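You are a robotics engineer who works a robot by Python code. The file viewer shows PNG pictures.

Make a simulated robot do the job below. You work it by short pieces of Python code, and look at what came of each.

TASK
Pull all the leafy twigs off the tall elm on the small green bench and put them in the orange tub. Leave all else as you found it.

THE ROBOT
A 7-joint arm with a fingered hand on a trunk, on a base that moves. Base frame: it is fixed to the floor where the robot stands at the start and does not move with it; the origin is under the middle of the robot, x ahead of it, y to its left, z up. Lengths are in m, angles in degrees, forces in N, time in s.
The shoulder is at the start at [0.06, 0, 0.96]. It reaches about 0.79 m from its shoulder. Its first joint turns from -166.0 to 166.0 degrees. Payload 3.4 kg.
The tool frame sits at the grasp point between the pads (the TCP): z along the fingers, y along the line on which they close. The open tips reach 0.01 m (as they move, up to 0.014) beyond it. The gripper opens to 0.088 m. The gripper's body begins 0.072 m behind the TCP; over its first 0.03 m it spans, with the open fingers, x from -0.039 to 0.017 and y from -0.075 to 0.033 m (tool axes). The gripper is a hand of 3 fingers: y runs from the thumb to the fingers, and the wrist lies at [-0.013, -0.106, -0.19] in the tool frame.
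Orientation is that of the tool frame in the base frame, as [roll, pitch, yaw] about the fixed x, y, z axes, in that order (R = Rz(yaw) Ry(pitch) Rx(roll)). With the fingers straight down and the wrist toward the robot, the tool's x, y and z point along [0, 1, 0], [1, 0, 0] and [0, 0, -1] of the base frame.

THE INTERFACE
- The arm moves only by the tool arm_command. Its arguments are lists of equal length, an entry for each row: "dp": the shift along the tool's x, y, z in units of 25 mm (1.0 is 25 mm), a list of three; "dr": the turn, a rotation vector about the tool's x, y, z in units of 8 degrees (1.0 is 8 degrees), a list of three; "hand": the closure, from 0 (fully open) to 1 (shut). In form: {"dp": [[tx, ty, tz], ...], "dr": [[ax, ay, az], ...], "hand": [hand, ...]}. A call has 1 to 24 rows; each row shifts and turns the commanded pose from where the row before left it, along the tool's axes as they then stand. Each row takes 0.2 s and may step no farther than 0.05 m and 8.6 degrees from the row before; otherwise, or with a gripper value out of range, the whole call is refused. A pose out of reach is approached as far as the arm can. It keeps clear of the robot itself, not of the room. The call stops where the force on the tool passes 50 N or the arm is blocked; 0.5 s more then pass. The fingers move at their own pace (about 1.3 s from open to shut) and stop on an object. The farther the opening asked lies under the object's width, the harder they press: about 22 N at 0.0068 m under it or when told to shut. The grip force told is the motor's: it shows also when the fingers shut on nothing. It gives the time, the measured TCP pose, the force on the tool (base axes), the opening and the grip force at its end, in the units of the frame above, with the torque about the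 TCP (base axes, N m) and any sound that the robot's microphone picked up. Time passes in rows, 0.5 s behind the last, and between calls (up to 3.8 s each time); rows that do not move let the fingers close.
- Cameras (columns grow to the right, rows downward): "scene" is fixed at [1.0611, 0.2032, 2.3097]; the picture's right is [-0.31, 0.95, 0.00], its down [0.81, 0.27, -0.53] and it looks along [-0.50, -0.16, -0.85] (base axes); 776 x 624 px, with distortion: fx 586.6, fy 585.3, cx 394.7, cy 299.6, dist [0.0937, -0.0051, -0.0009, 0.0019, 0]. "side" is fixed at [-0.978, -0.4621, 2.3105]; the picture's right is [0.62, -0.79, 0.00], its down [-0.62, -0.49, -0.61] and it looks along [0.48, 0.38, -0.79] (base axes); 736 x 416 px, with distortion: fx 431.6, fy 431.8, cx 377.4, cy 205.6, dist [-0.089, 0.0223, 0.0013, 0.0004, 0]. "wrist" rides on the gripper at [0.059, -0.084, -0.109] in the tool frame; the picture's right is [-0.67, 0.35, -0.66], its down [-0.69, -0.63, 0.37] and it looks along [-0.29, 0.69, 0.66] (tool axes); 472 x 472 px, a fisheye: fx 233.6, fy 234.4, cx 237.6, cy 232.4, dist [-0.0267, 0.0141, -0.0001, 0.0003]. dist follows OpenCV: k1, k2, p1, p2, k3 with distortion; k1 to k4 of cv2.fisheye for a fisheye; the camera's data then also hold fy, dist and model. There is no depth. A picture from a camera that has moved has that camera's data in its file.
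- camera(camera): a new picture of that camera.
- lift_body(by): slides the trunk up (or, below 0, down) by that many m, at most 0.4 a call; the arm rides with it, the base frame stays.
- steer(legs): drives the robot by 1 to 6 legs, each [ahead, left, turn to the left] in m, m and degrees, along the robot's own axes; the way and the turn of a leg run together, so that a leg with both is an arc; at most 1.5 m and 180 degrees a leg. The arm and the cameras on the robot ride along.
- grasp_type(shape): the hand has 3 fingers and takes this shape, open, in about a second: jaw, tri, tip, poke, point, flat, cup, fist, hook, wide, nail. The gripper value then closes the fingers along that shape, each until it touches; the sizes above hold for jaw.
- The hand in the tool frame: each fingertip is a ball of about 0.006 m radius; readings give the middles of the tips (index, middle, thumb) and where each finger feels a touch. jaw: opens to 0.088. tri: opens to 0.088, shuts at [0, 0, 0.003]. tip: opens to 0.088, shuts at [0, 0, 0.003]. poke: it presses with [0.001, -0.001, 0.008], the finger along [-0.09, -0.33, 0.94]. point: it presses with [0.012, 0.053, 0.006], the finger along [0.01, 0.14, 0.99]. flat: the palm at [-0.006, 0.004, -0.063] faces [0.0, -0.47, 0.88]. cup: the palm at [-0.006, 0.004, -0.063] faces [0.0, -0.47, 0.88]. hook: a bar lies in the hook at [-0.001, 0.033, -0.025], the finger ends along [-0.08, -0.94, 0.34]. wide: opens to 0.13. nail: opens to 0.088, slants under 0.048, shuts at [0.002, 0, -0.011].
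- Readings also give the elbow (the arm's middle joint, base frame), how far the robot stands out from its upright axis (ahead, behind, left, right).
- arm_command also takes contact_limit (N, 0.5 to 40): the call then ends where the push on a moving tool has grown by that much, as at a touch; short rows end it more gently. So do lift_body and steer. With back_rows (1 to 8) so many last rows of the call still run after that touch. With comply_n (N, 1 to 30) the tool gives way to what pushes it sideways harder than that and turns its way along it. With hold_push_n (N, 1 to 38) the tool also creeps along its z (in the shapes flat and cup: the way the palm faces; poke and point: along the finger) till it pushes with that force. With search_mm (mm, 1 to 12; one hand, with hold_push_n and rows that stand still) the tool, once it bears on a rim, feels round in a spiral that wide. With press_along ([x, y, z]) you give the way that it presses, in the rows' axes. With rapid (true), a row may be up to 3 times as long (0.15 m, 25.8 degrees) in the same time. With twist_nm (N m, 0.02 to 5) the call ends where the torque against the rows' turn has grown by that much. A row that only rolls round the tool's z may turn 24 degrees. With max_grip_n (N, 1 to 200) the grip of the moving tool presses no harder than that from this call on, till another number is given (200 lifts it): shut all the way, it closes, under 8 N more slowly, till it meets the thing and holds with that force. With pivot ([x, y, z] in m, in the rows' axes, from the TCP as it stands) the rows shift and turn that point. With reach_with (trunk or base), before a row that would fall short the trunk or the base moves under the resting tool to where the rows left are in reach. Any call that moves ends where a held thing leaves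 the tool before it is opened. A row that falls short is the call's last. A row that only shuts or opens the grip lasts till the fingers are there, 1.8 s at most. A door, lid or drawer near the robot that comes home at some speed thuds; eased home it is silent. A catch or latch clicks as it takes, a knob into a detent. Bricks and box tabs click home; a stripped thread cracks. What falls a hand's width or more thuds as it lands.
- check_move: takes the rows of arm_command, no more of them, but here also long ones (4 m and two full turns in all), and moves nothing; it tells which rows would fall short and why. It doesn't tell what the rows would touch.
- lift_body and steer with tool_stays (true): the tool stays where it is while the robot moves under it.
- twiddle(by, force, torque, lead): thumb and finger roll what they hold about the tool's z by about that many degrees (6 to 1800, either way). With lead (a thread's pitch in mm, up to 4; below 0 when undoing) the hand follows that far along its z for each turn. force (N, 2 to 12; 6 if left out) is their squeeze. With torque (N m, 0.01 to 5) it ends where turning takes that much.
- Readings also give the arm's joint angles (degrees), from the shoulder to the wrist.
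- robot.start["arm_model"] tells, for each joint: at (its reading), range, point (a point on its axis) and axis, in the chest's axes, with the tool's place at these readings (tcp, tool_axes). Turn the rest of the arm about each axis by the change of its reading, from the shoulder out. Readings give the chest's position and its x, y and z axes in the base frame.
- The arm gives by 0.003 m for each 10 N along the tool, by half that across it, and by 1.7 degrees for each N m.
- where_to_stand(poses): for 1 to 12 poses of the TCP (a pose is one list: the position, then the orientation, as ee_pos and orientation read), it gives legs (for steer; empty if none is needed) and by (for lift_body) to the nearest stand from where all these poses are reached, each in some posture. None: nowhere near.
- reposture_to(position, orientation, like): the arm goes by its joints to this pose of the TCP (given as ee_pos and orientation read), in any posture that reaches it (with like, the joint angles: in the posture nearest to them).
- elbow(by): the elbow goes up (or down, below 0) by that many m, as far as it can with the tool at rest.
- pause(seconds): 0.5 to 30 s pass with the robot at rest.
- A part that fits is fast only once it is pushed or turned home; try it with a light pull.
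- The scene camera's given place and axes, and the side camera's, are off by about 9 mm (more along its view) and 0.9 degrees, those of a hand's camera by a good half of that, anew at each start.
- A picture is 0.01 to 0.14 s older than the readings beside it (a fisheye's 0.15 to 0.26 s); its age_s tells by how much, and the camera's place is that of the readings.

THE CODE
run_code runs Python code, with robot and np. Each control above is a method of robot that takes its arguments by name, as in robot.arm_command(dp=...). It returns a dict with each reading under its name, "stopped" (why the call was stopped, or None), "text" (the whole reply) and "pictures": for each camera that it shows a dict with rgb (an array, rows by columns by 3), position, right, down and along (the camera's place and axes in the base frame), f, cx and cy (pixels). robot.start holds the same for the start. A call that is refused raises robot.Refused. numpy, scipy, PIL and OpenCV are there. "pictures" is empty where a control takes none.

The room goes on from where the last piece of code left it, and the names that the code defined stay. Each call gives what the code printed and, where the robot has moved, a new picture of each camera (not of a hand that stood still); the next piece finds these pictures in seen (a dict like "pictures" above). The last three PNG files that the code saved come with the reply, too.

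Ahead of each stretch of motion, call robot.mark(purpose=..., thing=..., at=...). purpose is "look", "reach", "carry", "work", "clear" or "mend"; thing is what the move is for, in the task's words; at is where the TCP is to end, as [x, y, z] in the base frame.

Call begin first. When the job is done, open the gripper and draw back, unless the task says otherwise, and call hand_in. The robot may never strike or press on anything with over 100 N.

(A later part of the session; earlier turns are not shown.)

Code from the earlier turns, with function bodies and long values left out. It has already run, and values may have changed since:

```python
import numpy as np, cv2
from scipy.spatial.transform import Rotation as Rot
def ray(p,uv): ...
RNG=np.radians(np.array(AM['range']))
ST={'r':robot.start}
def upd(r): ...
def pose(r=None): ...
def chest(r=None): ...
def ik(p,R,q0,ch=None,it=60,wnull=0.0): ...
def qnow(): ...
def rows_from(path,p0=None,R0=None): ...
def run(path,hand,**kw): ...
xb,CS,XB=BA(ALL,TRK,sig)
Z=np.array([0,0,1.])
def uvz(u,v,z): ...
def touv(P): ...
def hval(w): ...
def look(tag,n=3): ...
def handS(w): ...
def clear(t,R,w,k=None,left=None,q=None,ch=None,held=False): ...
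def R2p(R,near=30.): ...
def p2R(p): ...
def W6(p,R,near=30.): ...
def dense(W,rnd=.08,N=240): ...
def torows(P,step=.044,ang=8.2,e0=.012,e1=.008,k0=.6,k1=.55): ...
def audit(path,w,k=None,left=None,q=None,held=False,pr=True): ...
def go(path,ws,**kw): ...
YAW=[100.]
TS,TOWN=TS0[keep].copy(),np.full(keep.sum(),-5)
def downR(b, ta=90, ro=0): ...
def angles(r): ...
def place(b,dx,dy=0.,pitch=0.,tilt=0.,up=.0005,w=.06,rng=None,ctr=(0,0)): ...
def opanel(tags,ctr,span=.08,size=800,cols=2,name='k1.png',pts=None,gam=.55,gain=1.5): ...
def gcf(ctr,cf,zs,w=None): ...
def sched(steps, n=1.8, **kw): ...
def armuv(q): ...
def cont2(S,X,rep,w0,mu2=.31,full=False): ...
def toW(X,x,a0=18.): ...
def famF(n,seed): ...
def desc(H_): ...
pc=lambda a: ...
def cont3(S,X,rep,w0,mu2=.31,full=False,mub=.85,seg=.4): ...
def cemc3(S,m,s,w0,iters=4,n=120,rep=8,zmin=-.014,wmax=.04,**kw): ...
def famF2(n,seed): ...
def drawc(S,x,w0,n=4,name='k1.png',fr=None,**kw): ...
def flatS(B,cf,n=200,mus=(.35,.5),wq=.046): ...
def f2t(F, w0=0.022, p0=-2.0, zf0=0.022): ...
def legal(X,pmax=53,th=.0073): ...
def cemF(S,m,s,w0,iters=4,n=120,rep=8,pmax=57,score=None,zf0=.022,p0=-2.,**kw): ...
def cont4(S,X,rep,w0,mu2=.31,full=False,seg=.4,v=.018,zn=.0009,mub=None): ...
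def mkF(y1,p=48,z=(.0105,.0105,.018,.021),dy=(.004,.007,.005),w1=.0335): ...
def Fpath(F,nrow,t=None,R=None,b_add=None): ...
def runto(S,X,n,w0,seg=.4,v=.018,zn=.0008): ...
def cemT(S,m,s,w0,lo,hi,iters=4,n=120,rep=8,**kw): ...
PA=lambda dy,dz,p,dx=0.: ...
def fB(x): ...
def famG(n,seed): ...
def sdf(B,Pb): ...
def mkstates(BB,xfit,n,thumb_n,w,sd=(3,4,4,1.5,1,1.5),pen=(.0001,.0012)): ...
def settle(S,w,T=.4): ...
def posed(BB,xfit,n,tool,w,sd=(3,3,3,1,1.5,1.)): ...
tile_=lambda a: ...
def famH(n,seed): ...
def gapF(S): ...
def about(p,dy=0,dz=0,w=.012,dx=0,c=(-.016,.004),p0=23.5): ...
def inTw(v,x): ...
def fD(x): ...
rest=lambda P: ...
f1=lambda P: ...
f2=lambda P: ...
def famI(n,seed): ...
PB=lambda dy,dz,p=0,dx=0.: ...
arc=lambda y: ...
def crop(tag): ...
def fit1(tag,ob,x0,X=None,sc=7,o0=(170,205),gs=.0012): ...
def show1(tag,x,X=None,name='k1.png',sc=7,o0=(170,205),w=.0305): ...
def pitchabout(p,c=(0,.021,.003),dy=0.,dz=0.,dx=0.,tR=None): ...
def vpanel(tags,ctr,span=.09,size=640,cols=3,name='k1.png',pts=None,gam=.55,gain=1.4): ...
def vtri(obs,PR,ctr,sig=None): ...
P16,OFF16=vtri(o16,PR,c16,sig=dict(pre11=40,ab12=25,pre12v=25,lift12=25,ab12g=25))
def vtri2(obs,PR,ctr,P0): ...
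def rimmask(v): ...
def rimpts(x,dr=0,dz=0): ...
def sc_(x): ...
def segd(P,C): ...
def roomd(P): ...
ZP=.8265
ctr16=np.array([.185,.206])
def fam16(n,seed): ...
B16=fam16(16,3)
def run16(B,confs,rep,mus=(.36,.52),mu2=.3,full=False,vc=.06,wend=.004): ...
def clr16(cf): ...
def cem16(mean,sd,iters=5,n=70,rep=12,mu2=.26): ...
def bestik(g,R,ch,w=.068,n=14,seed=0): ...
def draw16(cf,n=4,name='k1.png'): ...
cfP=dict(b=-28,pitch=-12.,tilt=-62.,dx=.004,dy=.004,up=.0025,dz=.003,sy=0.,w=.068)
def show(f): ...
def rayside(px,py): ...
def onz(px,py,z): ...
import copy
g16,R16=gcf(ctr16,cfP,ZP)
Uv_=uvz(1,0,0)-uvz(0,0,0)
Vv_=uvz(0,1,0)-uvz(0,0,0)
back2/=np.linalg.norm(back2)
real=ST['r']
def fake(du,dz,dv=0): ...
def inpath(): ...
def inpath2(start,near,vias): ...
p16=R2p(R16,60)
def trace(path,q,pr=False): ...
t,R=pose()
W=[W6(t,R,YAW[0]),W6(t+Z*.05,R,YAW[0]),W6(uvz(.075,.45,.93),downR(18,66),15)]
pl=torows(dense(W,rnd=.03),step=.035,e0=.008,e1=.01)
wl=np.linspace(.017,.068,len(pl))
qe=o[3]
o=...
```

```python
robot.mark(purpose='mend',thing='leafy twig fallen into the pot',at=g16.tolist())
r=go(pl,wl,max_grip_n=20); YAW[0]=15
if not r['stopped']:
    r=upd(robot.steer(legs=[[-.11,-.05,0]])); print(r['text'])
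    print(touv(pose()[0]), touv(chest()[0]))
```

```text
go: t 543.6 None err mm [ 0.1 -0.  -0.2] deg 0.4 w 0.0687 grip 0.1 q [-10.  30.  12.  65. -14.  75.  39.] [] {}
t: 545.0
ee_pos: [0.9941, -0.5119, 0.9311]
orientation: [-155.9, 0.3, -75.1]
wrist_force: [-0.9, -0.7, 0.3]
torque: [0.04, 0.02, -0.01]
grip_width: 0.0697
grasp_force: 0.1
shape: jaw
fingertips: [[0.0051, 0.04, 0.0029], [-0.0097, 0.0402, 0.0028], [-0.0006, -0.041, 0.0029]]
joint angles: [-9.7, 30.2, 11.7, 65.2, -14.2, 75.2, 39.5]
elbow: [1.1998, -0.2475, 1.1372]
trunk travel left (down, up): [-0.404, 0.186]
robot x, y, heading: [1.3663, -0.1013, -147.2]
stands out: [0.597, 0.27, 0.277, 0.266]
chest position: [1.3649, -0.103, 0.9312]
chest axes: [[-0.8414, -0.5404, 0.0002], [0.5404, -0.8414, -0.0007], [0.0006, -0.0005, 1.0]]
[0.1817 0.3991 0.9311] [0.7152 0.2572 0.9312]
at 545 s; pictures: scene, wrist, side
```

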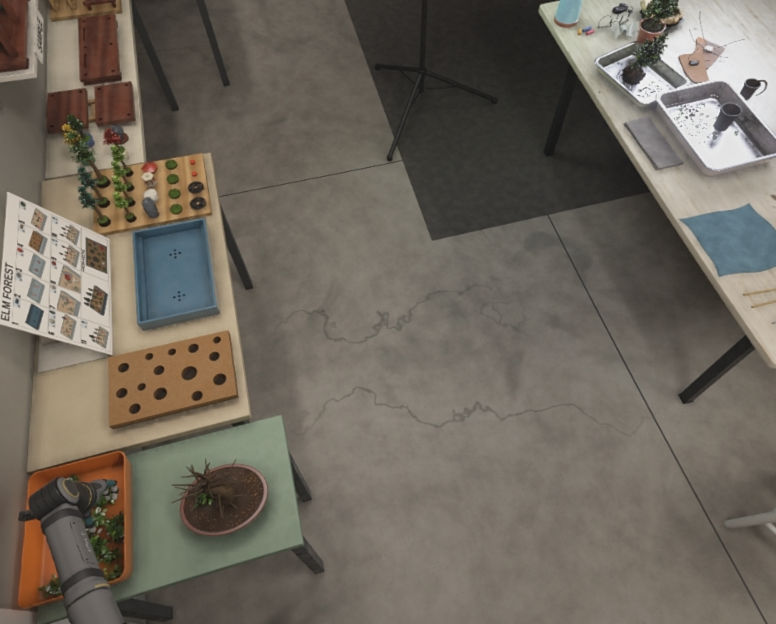

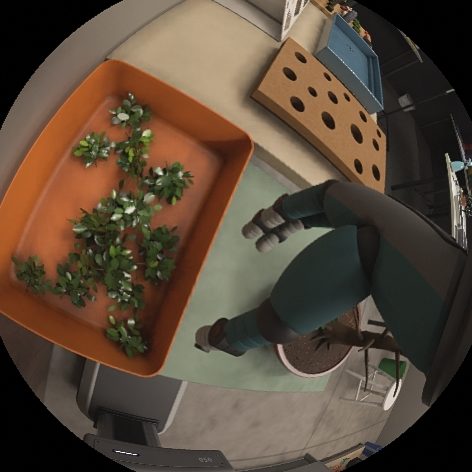

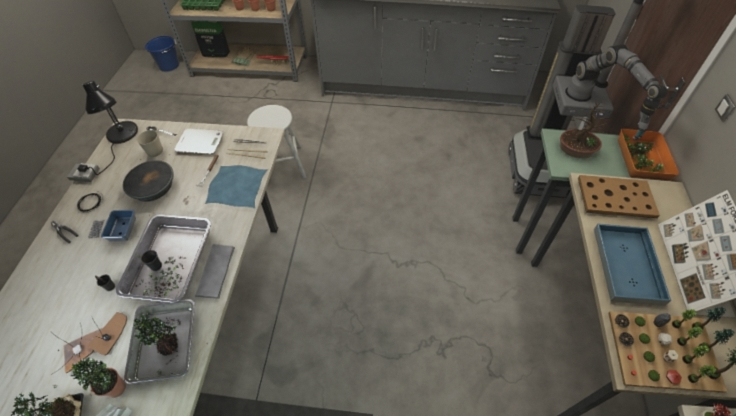

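```python
look('t16_0')
P_=inpath2(pose(),15,[np.r_[uvz(.17,.35,.915),.25*R2p(downR(18,66),15)+.75*p16]]); o=audit(P_,.068,16,[])
dp,dr=rows_from(P_); c=robot.check_move(dp=dp,dr=dr,hand=[hval(.068)]*len(dp)); print(c['text'])
H,nf=handS(.068)
for i,(p,R) in enumerate(P_):
    Pp=H[:,:3]@R.T+p; d=roomd(Pp)-H[:,3]; j=d.argmin(); print(i,touv(p).round(3),'room %.3f'%d[j],j,touv(Pp[j]).round(3),'cam',touv(p+R@[.059,-.084,-.109]).round(3))
print(nf,len(H)); print(P16)
```

```text
rows 17 clear wood/leaf/room [0.014 0.1   0.003] at [16  0 16] ikerr 0.0002 jump 14 margin 13 [ -15.   16.   -7.  134. -146.   49.  102.]
every row is in reach
fingertips at the last pose, as now bent (base frame): [[0.874, -0.389, 0.846], [0.87, -0.384, 0.858], [0.911, -0.318, 0.834]]
0 [0.181 0.394 0.929] room 0.069 0 [0.144 0.39  0.913] cam [0.208 0.465 1.058]
1 [0.179 0.389 0.928] room 0.070 0 [0.141 0.387 0.914] cam [0.222 0.464 1.049]
2 [0.178 0.383 0.926] room 0.072 0 [0.139 0.384 0.916] cam [0.236 0.463 1.039]
3 [0.177 0.378 0.924] room 0.073 0 [0.137 0.381 0.916] cam [0.248 0.46  1.028]
4 [0.176 0.373 0.922] room 0.073 0 [0.136 0.378 0.917] cam [0.259 0.457 1.014]
5 [0.175 0.367 0.92 ] room 0.074 0 [0.135 0.375 0.917] cam [0.269 0.452 1.   ]
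6 [0.174 0.361 0.918] room 0.073 0 [0.135 0.37  0.916] cam [0.279 0.446 0.983]
7 [0.174 0.354 0.914] room 0.073 0 [0.136 0.365 0.914] cam [0.287 0.438 0.965]
8 [0.175 0.345 0.91 ] room 0.072 0 [0.137 0.359 0.911] cam [0.295 0.428 0.946]
9 [0.178 0.334 0.904] room 0.068 47 [0.307 0.418 0.926] cam [0.302 0.415 0.925]
10 [0.183 0.319 0.895] room 0.043 47 [0.316 0.4   0.9  ] cam [0.311 0.397 0.9  ]
11 [0.191 0.297 0.881] room 0.021 47 [0.326 0.374 0.872] cam [0.321 0.371 0.872]
12 [0.193 0.272 0.869] room 0.025 26 [0.227 0.253 0.86 ] cam [0.324 0.343 0.851]
13 [0.189 0.247 0.859] room 0.017 26 [0.223 0.227 0.85 ] cam [0.32  0.318 0.84 ]
14 [0.186 0.229 0.852] room 0.010 26 [0.22  0.209 0.843] cam [0.317 0.3   0.833]
15 [0.184 0.218 0.847] room 0.006 26 [0.218 0.198 0.838] cam [0.315 0.289 0.829]
16 [0.183 0.211 0.845] room 0.003 26 [0.217 0.192 0.836] cam [0.314 0.282 0.827]
39 55
{'L2': array([ 0.8649, -0.334 ,  0.832 ]), 'L3': array([ 0.8686, -0.3269,  0.8412]), 'L4': array([ 0.8668, -0.3435,  0.8485]), 'Lm': array([ 0.8663, -0.3534,  0.8338]), 'Lr': array([ 0.9002, -0.3695,  0.8274]), 'Ls': array([ 0.8697, -0.3619,  0.8277]), 'Lw': array([ 0.8624, -0.3461,  0.8281]), 'R1': array([ 0.903 , -0.3604,  0.849 ]), 'far': array([ 0.9201, -0.3548,  0.838 ]), 'hub': array([ 0.8821, -0.3592,  0.8325]), 'rootA': array([ 0.8466, -0.3344,  0.825 ]), 'rootC': array([ 0.9169, -0.3162,  0.8247]), 'rootD': array([ 0.9172, -0.2898,  0.826 ]), 'small': array([ 0.9075, -0.362 ,  0.8383]), 'stalk': array([ 0.879 , -0.3677,  0.8285]), 'top1': array([ 0.8838, -0.3349,  0.857 ]), 'top2': array([ 0.8967, -0.3384,  0.8536]), 'top3': array([ 0.9036, -0.343 ,  0.8555]), 'yel': array([ 0.9067, -0.3395,  0.84  ]), 'Lr2': array([ 0.894 , -0.3732,  0.8367]), 'deep': array([ 0.9023, -0.3237,  0.842 ]), 'rootB':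 array([ 0.8918, -0.3457,  0.8256])}
at 545 s; pictures: scene, wrist, side
```

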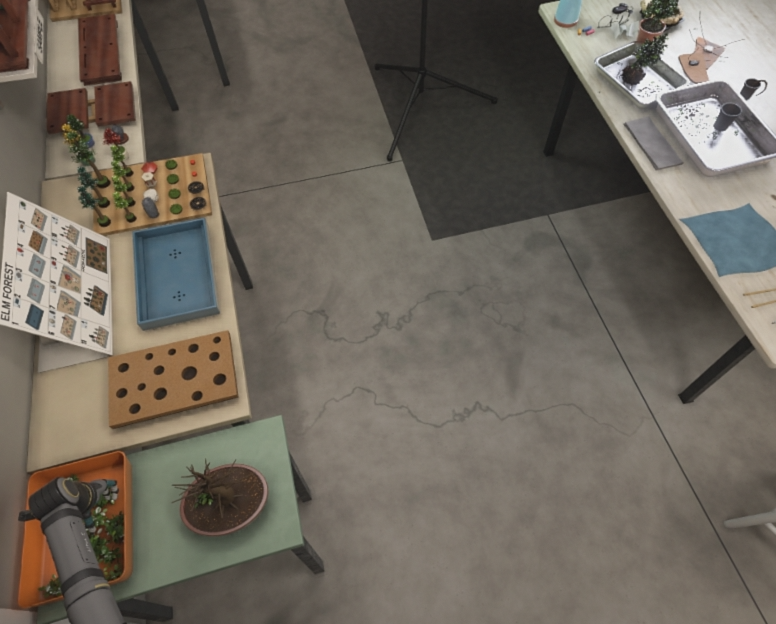

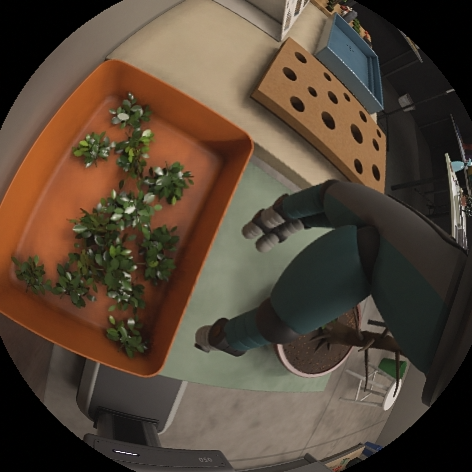

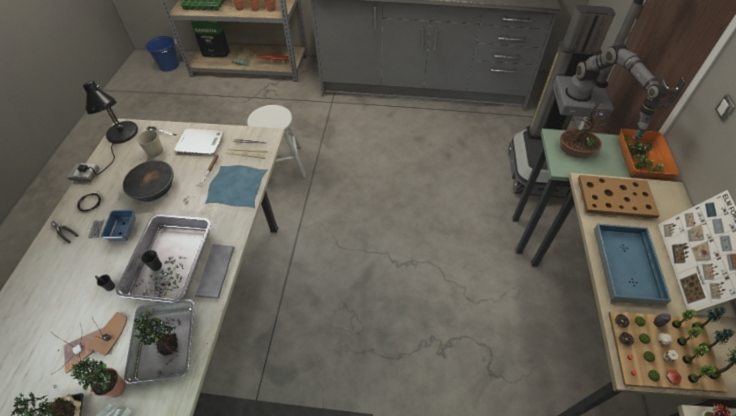

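```python
far=g16+back2*.085+Z*.003
W=[W6(*pose(),15),np.r_[uvz(.17,.35,.918),.3*R2p(downR(18,66),15)+.7*p16],np.r_[far,p16]]
P1=torows(dense(W,rnd=.03),step=.03,e0=.008,e1=.008,ang=8.); o=audit(P1,.068,16,[])
r=go(P1+[P1[-1]],.068,max_grip_n=20); YAW[0]=p16[0]
look('t16_1'); print(touv(pose()[0]),r['elbow'])
c3=uvz(*ctr16,.84)
pr=vpanel(['t16_1'],c3,span=.14,size=1000,cols=1,pts=P16)
```

```text
rows 12 clear wood/leaf/room [0.049 0.1   0.021] at [11  0 11] ikerr 0.0001 jump 16 margin 15 [ -23.   11.    0.  132. -123.   51.   86.]
go: t 548.1 None err mm [ 0.7 -1.2 -1.2] deg 0.2 w 0.0697 grip 0.0 q [ -23.   11.    1.  132. -124.   51.   86.] [] {}
[0.1963 0.2911 0.8771] [1.2655, -0.2013, 1.1827]
at 548 s; pictures: scene, wrist, side, k1.png
```

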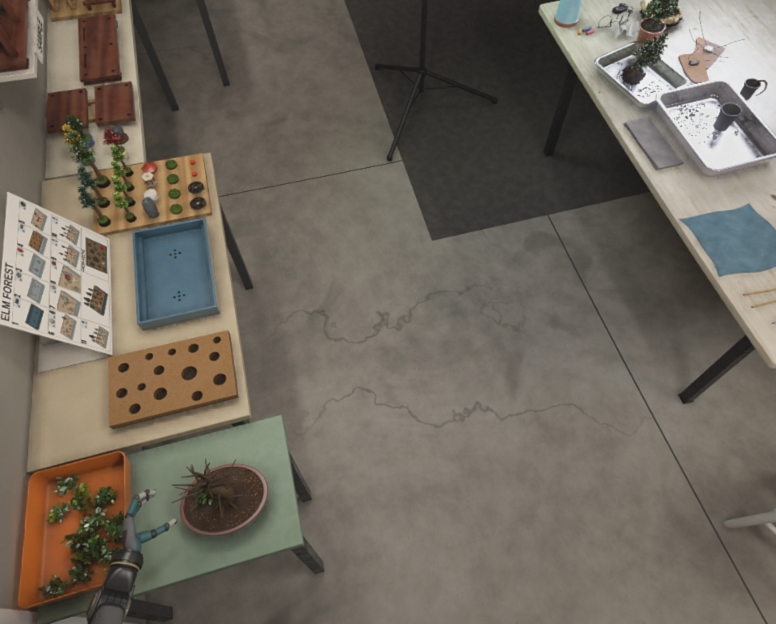

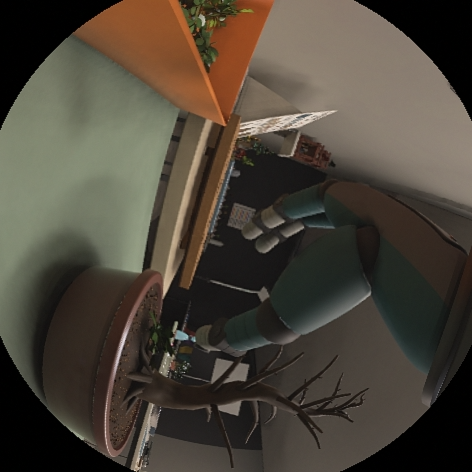

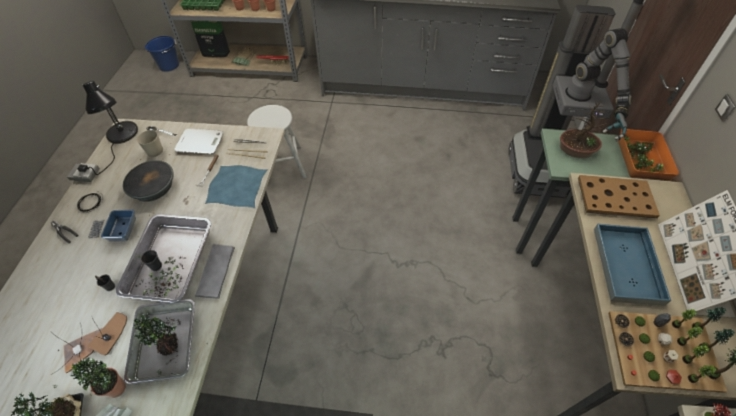

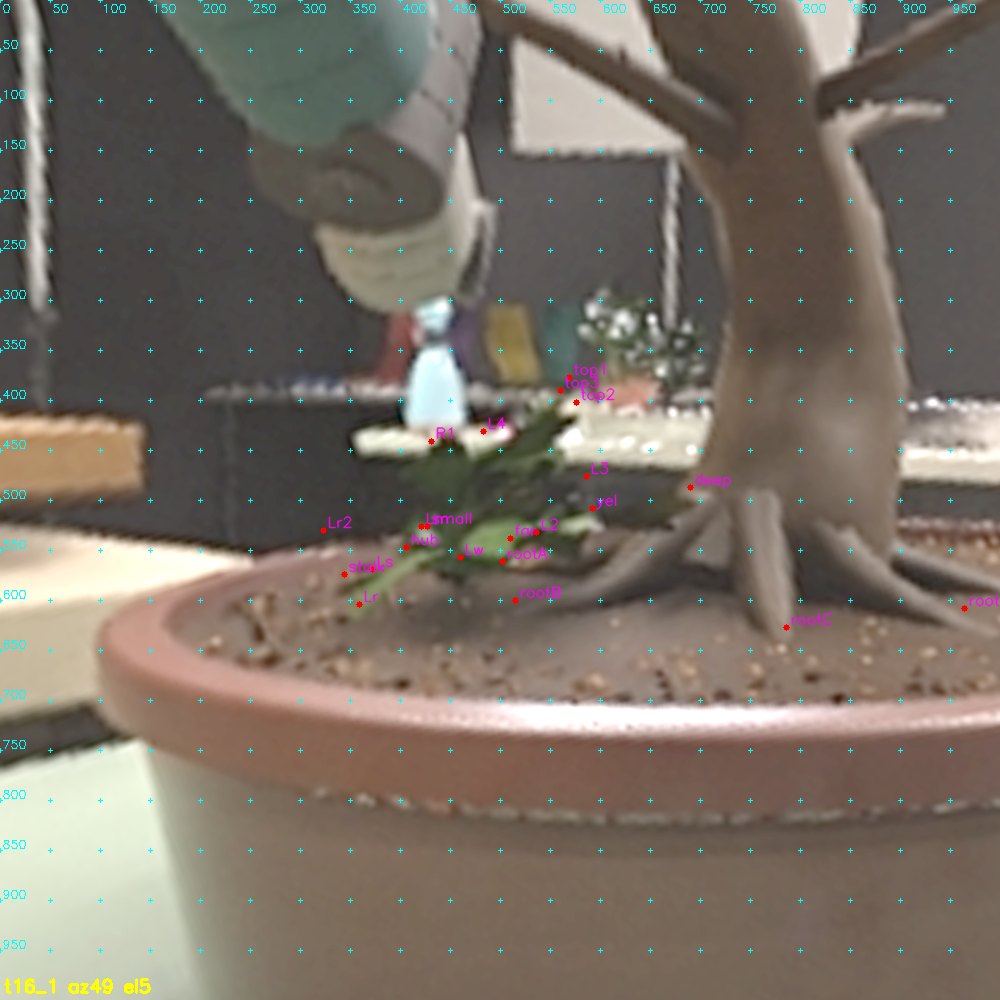

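```python
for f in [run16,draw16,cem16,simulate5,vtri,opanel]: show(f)
print({k:(touv(v)*1000).round(1).tolist() for k,v in P16.items()})
print(type(B16),len(B16))
Q=touv(TS[:,:3]); m=Q[:,2]<.87; print(np.c_[Q[m]*1000,TS[m,3]*1000].round(0))
print([c_.get('tag') for c_ in CS][-45:])
```

```text
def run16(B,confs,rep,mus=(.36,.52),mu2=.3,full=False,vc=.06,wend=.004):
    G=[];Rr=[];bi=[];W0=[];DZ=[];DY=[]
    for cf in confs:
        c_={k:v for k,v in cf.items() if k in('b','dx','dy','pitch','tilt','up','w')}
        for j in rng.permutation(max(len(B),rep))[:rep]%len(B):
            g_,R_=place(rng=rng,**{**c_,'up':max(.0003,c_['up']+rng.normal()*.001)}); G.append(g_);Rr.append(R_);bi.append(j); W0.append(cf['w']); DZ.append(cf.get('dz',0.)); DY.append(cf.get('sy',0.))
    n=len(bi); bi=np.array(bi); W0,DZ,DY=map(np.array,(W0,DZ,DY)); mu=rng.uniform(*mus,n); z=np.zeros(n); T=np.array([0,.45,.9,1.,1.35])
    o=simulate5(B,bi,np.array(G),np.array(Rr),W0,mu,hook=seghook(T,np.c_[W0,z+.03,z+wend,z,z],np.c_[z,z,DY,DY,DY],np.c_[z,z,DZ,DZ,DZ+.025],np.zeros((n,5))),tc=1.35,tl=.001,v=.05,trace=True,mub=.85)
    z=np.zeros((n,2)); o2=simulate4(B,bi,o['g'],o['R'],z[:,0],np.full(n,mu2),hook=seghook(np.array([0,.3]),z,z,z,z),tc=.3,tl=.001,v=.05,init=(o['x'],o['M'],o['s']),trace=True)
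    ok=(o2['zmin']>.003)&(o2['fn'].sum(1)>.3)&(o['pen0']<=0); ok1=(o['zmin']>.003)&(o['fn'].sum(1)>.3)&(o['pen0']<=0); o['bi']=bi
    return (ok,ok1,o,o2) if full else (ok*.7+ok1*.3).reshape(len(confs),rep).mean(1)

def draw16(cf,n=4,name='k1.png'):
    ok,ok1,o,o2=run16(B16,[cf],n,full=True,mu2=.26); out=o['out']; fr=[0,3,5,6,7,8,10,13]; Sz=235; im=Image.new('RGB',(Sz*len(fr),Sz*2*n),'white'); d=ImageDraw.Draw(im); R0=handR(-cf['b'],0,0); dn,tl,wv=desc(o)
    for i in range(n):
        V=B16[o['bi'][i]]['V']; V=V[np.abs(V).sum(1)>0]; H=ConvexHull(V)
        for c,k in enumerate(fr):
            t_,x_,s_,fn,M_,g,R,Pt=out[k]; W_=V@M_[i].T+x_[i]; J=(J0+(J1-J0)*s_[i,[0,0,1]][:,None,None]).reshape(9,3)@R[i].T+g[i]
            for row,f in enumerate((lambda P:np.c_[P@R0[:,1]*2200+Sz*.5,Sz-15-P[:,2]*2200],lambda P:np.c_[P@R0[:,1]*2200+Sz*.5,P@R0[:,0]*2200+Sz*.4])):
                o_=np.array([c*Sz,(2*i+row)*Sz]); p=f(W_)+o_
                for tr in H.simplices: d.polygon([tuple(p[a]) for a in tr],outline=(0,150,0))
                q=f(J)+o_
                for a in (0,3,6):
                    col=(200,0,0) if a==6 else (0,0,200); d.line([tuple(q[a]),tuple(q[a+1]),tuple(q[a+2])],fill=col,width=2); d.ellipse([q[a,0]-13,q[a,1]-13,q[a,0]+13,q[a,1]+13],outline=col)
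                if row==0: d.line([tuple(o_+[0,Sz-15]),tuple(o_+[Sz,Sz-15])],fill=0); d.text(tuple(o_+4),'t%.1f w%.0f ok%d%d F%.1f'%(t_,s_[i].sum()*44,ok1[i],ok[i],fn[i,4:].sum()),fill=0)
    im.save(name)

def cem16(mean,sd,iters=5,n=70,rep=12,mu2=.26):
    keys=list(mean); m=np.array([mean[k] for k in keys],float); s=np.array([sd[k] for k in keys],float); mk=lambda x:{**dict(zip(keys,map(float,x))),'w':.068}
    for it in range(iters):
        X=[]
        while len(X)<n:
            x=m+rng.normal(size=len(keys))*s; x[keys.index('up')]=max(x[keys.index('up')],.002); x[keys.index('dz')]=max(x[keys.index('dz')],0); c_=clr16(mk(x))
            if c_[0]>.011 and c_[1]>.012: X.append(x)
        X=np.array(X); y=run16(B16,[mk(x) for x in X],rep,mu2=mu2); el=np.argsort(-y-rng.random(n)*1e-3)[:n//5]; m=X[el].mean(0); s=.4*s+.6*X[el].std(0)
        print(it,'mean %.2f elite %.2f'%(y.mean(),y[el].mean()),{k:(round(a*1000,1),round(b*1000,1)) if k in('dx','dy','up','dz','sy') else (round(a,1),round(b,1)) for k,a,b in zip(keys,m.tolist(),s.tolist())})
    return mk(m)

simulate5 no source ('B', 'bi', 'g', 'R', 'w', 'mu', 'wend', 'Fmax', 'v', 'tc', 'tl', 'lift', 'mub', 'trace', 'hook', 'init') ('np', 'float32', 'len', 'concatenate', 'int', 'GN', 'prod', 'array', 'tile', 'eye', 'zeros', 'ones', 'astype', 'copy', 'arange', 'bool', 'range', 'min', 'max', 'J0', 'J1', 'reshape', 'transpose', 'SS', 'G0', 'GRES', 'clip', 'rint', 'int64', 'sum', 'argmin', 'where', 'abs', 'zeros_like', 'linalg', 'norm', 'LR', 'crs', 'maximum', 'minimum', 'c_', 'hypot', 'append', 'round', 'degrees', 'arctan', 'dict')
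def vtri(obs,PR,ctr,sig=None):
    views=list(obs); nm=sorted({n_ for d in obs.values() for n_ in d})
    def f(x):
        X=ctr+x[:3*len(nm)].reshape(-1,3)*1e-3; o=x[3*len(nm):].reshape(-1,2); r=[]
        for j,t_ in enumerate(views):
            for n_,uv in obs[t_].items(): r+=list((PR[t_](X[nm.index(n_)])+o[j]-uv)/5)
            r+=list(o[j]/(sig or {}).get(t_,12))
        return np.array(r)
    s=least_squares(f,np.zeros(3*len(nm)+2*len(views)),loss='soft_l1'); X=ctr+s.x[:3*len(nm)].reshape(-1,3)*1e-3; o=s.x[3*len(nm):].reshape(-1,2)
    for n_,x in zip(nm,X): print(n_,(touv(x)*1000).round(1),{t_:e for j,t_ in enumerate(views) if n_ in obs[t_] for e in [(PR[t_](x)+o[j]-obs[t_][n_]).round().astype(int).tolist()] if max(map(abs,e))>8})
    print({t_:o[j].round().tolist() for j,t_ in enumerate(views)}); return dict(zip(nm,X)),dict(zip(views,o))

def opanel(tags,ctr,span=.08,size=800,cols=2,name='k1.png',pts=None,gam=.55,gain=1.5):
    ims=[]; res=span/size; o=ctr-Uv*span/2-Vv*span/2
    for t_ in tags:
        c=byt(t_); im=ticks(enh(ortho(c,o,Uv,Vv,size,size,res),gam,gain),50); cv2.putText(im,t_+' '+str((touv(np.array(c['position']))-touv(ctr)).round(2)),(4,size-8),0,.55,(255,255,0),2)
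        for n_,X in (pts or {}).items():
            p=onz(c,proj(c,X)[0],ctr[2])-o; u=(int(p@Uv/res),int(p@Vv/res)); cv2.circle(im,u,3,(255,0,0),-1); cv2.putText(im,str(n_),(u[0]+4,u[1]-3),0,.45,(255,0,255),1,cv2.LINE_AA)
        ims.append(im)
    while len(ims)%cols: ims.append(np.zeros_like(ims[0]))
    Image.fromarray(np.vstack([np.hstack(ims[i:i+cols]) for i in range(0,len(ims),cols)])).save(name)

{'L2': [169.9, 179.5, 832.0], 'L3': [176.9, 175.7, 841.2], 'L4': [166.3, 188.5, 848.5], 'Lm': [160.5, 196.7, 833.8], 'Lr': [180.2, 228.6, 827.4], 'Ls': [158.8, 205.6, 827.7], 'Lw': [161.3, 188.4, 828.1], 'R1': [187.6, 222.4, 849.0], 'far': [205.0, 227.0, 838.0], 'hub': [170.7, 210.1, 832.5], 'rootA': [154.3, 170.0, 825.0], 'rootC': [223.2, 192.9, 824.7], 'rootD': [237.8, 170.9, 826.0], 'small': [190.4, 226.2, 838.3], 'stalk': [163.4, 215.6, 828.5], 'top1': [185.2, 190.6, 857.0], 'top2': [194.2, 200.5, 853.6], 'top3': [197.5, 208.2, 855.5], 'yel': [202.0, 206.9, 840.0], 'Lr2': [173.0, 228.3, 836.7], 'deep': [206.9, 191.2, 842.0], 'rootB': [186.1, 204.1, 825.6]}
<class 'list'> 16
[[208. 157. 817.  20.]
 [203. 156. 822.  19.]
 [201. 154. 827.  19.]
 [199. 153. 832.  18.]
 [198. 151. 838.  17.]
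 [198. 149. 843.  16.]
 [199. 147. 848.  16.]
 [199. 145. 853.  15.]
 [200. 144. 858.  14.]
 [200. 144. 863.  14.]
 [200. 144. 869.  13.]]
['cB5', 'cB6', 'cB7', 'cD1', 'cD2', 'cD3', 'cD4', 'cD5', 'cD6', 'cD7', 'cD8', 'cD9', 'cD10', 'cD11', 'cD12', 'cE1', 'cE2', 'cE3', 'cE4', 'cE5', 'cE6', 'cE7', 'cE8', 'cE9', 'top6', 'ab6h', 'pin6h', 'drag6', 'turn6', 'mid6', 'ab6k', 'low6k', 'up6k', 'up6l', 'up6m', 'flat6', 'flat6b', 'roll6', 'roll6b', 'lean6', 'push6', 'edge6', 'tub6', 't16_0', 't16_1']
at 548 s; pictures: none, as the robot has not moved
```

```python
print([n for n in ['ray','rays','unproj','pix2ray','backproj','proj','cam_corr'] if n in globals()])
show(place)
cfs=[{**cfP,'dx':dx,'dy':dy,'w':w} for dx in (.002,.004,.006,.008,.010) for dy,w in ((.004,.068),(.006,.066))]
import time; t0=time.time(); y=run16(B16,cfs,32,mu2=.28)
rc0,rc1=uvz(.205,.163,.843),P16['rootC']
for cf,s in zip(cfs,y):
    g,R=gcf(ctr16,cf,ZP); th=g+R@np.array([0,-(cf['w']/2+.006),.003]); a=np.linspace(0,1,30)[:,None]; d=(np.linalg.norm(rc0+(rc1-rc0)*a-th,axis=1)-(.005-.0035*a[:,0])-.006).min()
    print(cf['dx'],cf['dy'],cf['w'],'%.2f'%s,'thumb',(touv(th)*1000).round(1),'root %.1f'%(d*1000),np.round(clr16(cf),3))
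print(time.time()-t0)
```

```text
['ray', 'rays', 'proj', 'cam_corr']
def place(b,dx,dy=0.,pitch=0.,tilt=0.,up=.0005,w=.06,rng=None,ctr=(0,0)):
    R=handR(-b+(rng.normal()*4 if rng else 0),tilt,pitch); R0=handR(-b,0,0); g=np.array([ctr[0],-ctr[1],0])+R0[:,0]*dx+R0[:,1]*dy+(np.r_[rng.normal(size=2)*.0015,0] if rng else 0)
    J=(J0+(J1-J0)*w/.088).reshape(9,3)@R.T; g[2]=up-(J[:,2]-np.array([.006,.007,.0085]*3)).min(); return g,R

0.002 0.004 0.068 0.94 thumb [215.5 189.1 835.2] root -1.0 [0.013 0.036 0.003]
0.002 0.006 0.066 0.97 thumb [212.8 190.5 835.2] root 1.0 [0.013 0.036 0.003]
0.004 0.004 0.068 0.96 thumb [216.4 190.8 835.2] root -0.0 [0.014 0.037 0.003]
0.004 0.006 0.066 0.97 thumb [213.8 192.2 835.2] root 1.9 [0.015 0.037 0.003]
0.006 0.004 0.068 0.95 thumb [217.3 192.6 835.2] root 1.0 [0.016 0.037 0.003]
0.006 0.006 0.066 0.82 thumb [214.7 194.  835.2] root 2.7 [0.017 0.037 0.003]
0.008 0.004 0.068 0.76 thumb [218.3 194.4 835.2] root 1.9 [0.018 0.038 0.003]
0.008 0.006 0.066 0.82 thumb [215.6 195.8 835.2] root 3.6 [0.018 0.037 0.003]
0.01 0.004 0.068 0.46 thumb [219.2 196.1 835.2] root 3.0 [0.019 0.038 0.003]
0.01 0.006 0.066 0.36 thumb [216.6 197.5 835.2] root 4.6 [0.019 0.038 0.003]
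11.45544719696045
at 548 s; pictures: none, as the robot has not moved
```

```python
def onz(c,px,z):
    o=np.array(c['position'],float); v=np.ravel(ray(c,px)); return o+v*(z-o[2])/v[2]
cfQ={**cfP,'dx':.004,'dy':.005,'w':.068}
g16,R16=gcf(ctr16,cfQ,ZP); pre=g16+back2*.024
t,R=pose(); P2=[(t+(pre-t)*s,R16) for s in (.15,.42,.7,.9,1,1)]; audit(P2,.068,16,[])
r=go(P2,.068); print(r['wrist_force'],r.get('touch'))
look('t16_2')
def tipsW(): t,R=pose(); return np.array(ST['r']['fingertips'])@R.T+t
T_=tipsW(); print((touv(T_)*1000).round(1))
pp={k:P16[k] for k in ('far','deep','yel','R1','top3','rootC','rootB','Lr','stalk')}; pp.update(I=T_[0],M=T_[1],T=T_[2])
pr=vpanel(['t16_2'],uvz(.195,.21,.84),span=.11,size=1000,cols=1,pts=pp)
```

```text
rows 6 clear wood/leaf/room [0.023 0.1   0.012] at [4 0 4] ikerr 0.0001 jump 5 margin 13 [ -16.   14.   -4.  134. -139.   49.   97.]
go: t 549.4 None err mm [-1.2  0.8  0.5] deg 0.1 w 0.0697 grip 0.1 q [ -16.   14.   -4.  134. -140.   49.   97.] [] {}
[-0.3, -0.3, 0.0] None
[[149.9 251.5 856.6]
 [148.9 244.2 869.4]
 [219.5 211.3 844.7]]
at 549 s; pictures: scene, wrist, side, k1.png
```

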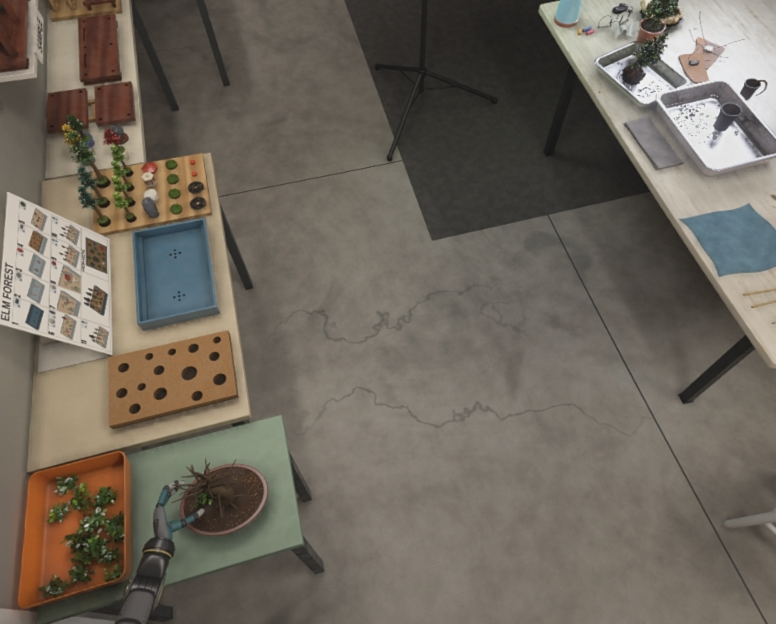

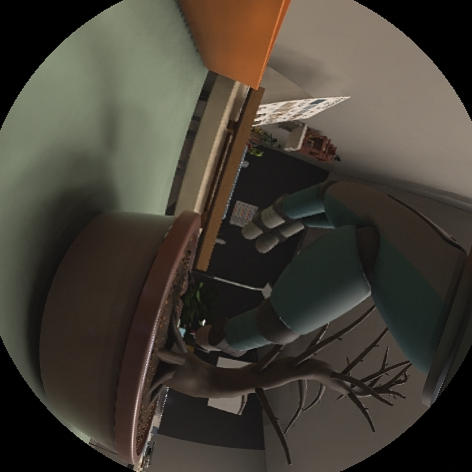

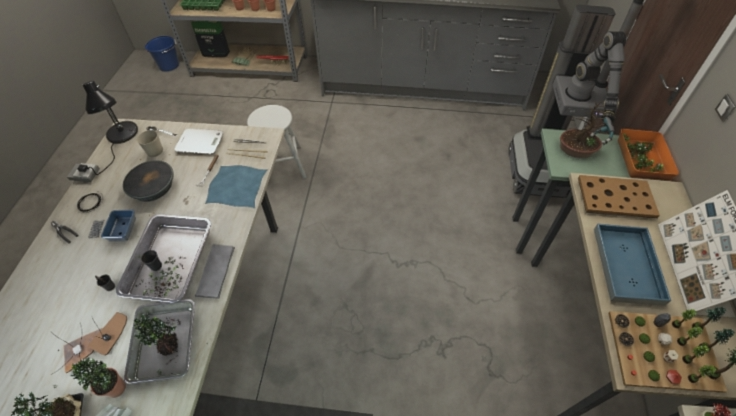

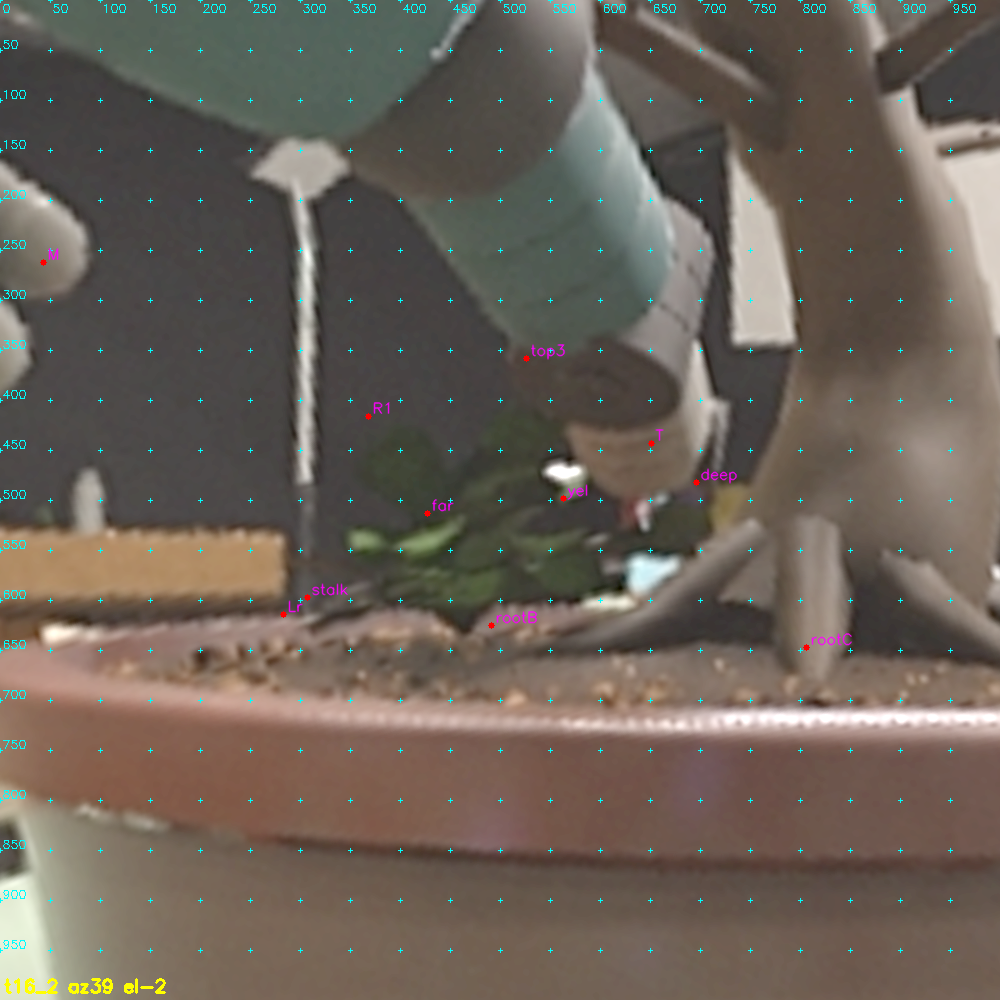

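```python
gq=g16+Uv_*.0005-Vv_*.0005
t,R=pose(); e=gq-Z*.002
P3=[(t+(e-t)*s,R16) for s in (.2,.45,.7,.88,1)]+[(e-Z*d,R16) for d in (.001,.002,.003,.004,.005)]
r=go(P3,.068,contact_limit=1.8); print(r['wrist_force'],r.get('touch')); angles(r)
look('t16_3'); T_=tipsW(); print((touv(T_)*1000).round(1))
pp={k:P16[k]-Z*.0027 for k in ('far','deep','yel','R1','top3','rootC','rootB','Lr','stalk')}; pp.update(I=T_[0],M=T_[1],T=T_[2])
pr=vpanel(['t16_3'],uvz(.195,.21,.84),span=.11,size=1000,cols=1,pts=pp)
```

```text
go: t 552.2 stopped in row 10: the force on the tool changed by as much as was asked; the commanded pose now lies on the row's line, as far along as the tool got err mm [ 2.6  1.2 -0.3] deg 0.4 w 0.0688 grip 0.0 q [ -13.   17.   -5.  134. -145.   50.  102.] [] {'touch': [None, None, [0.0026, -0.0444, 0.0089]], 'stopped in row 10': "the force on the tool changed by as much as was asked; the commanded pose now lies on the row's line, as far along as the tool got"}
[-0.3, -0.7, 2.0] [None, None, [0.0026, -0.0444, 0.0089]]
w 0.0688 grip 0.0 F None z 0.8376
   index None
   middle None
   thumb {'p': [2.6, -44.4, 8.9], 'lat': 39, 'down': 52}
[[149.9 230.3 840.1]
 [149.  223.1 853. ]
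 [218.9 190.7 828.7]]
at 552 s; pictures: scene, wrist, side, k1.png
```

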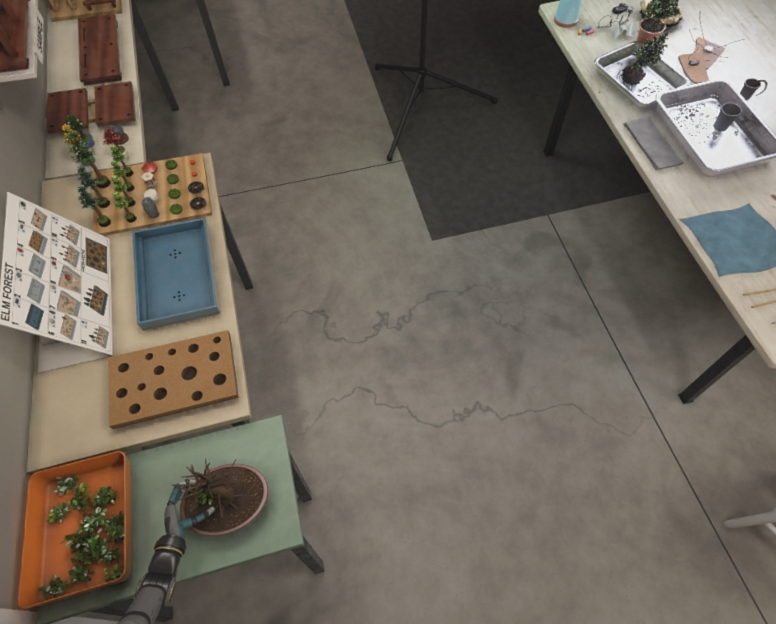

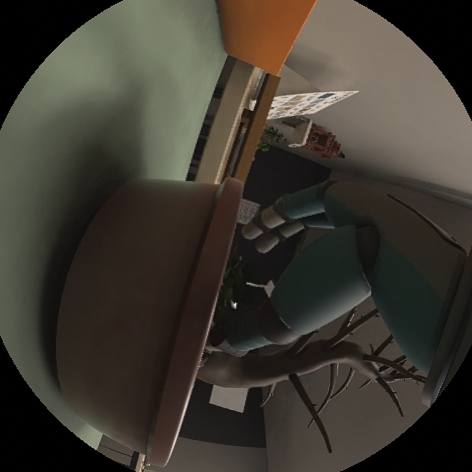

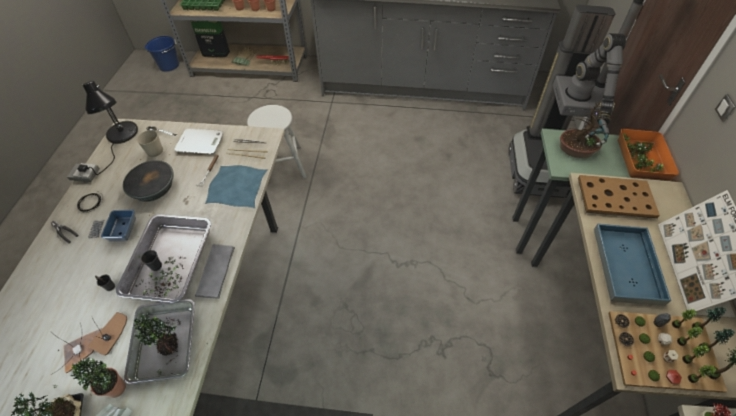

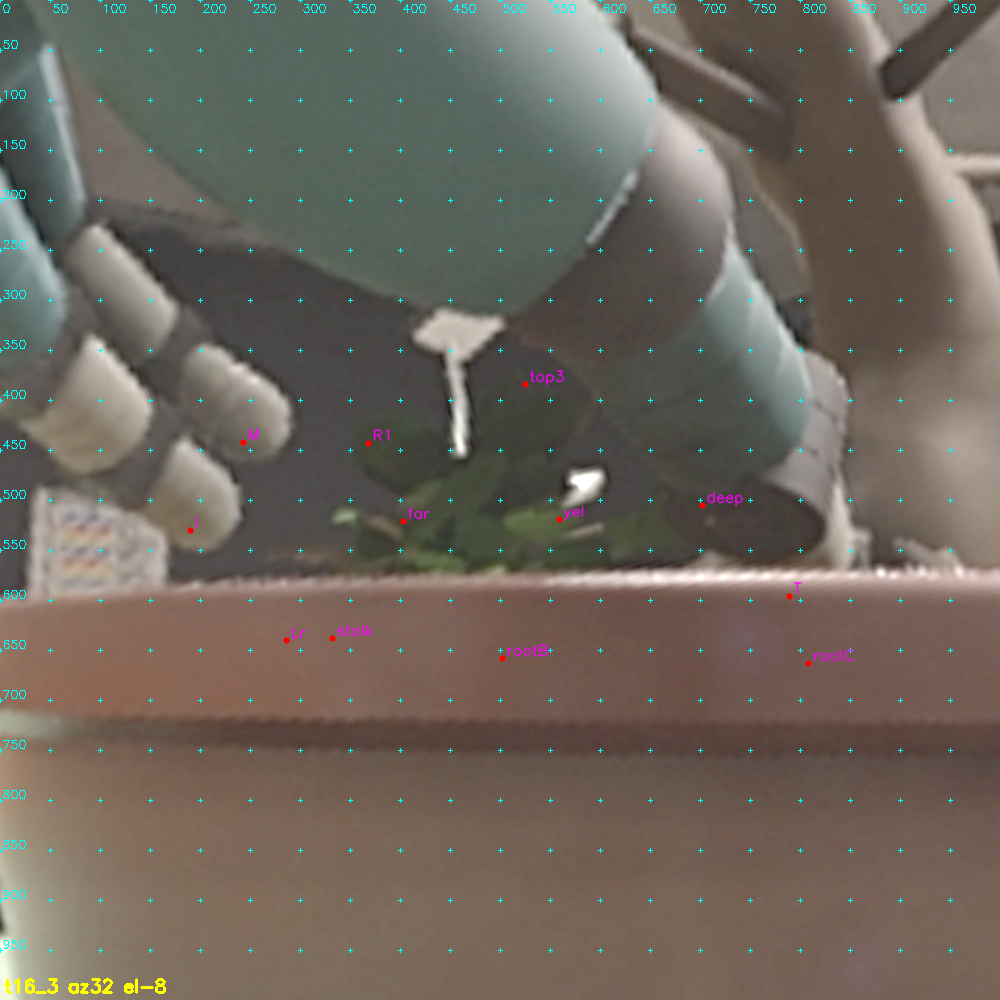

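```python
r=sched([(0,0,.0012,.068),(0,.001,.0015,.056),(0,.002,.0012,.046),(0,.002,.001,.036),(0,.002,.001,.036)],n=2.)
look('t16_4'); T_=tipsW(); print((touv(T_)*1000).round(1))
pp.update(I=T_[0],M=T_[1],T=T_[2])
pr=vpanel(['t16_4'],uvz(.195,.21,.84),span=.11,size=1000,cols=1,pts=pp,gam=.45,gain=1.5)
```

```text
w 0.0353 grip 0.0 F None z 0.8399
   index None
   middle None
   thumb None
[[0.0041, 0.0238, 0.0037], [-0.0091, 0.0248, 0.0033], [-0.0001, -0.0241, 0.0034]] 554.1 None tips [839.6 851.4 833.4]
[[161.4 221.8 839.6]
 [160.  216.  851.4]
 [202.9 198.2 833.4]]
at 554 s; pictures: scene, wrist, side, k1.png
```

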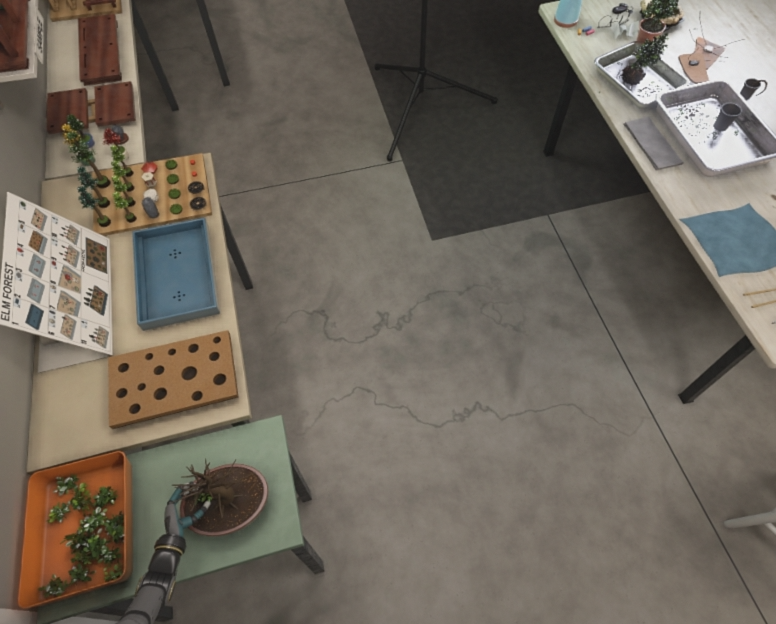

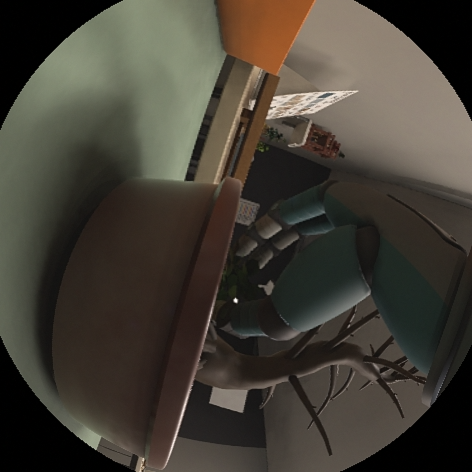

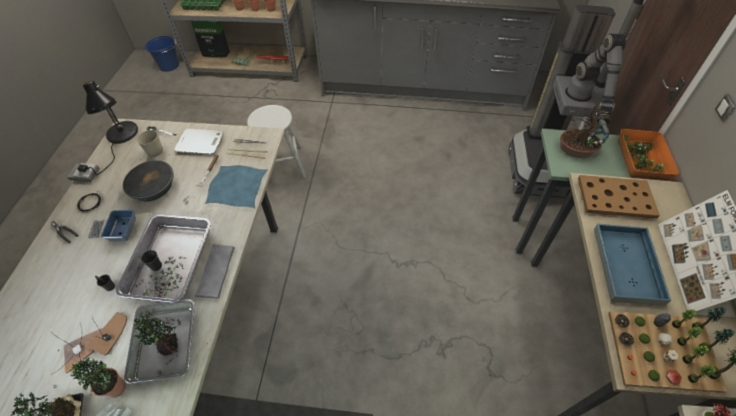

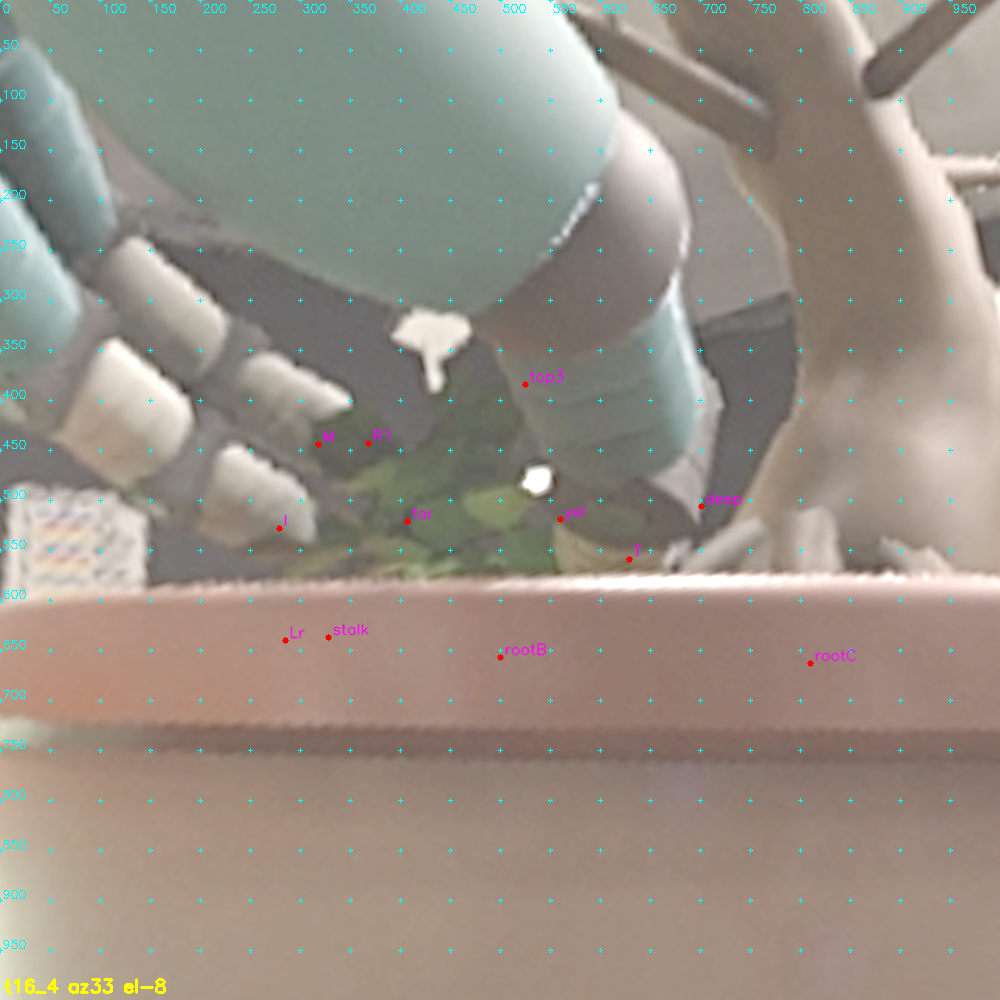

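```python
draw16({**cfQ,'up':.0018,'dy':.005},n=3,name='k2.png')
pr=vpanel(['t16_3','t16_4'],uvz(.19,.21,.842),span=.07,size=900,cols=2,pts=None,gam=.42,gain=1.9)
```

```text
at 554 s; pictures: k2.png, k1.png
```

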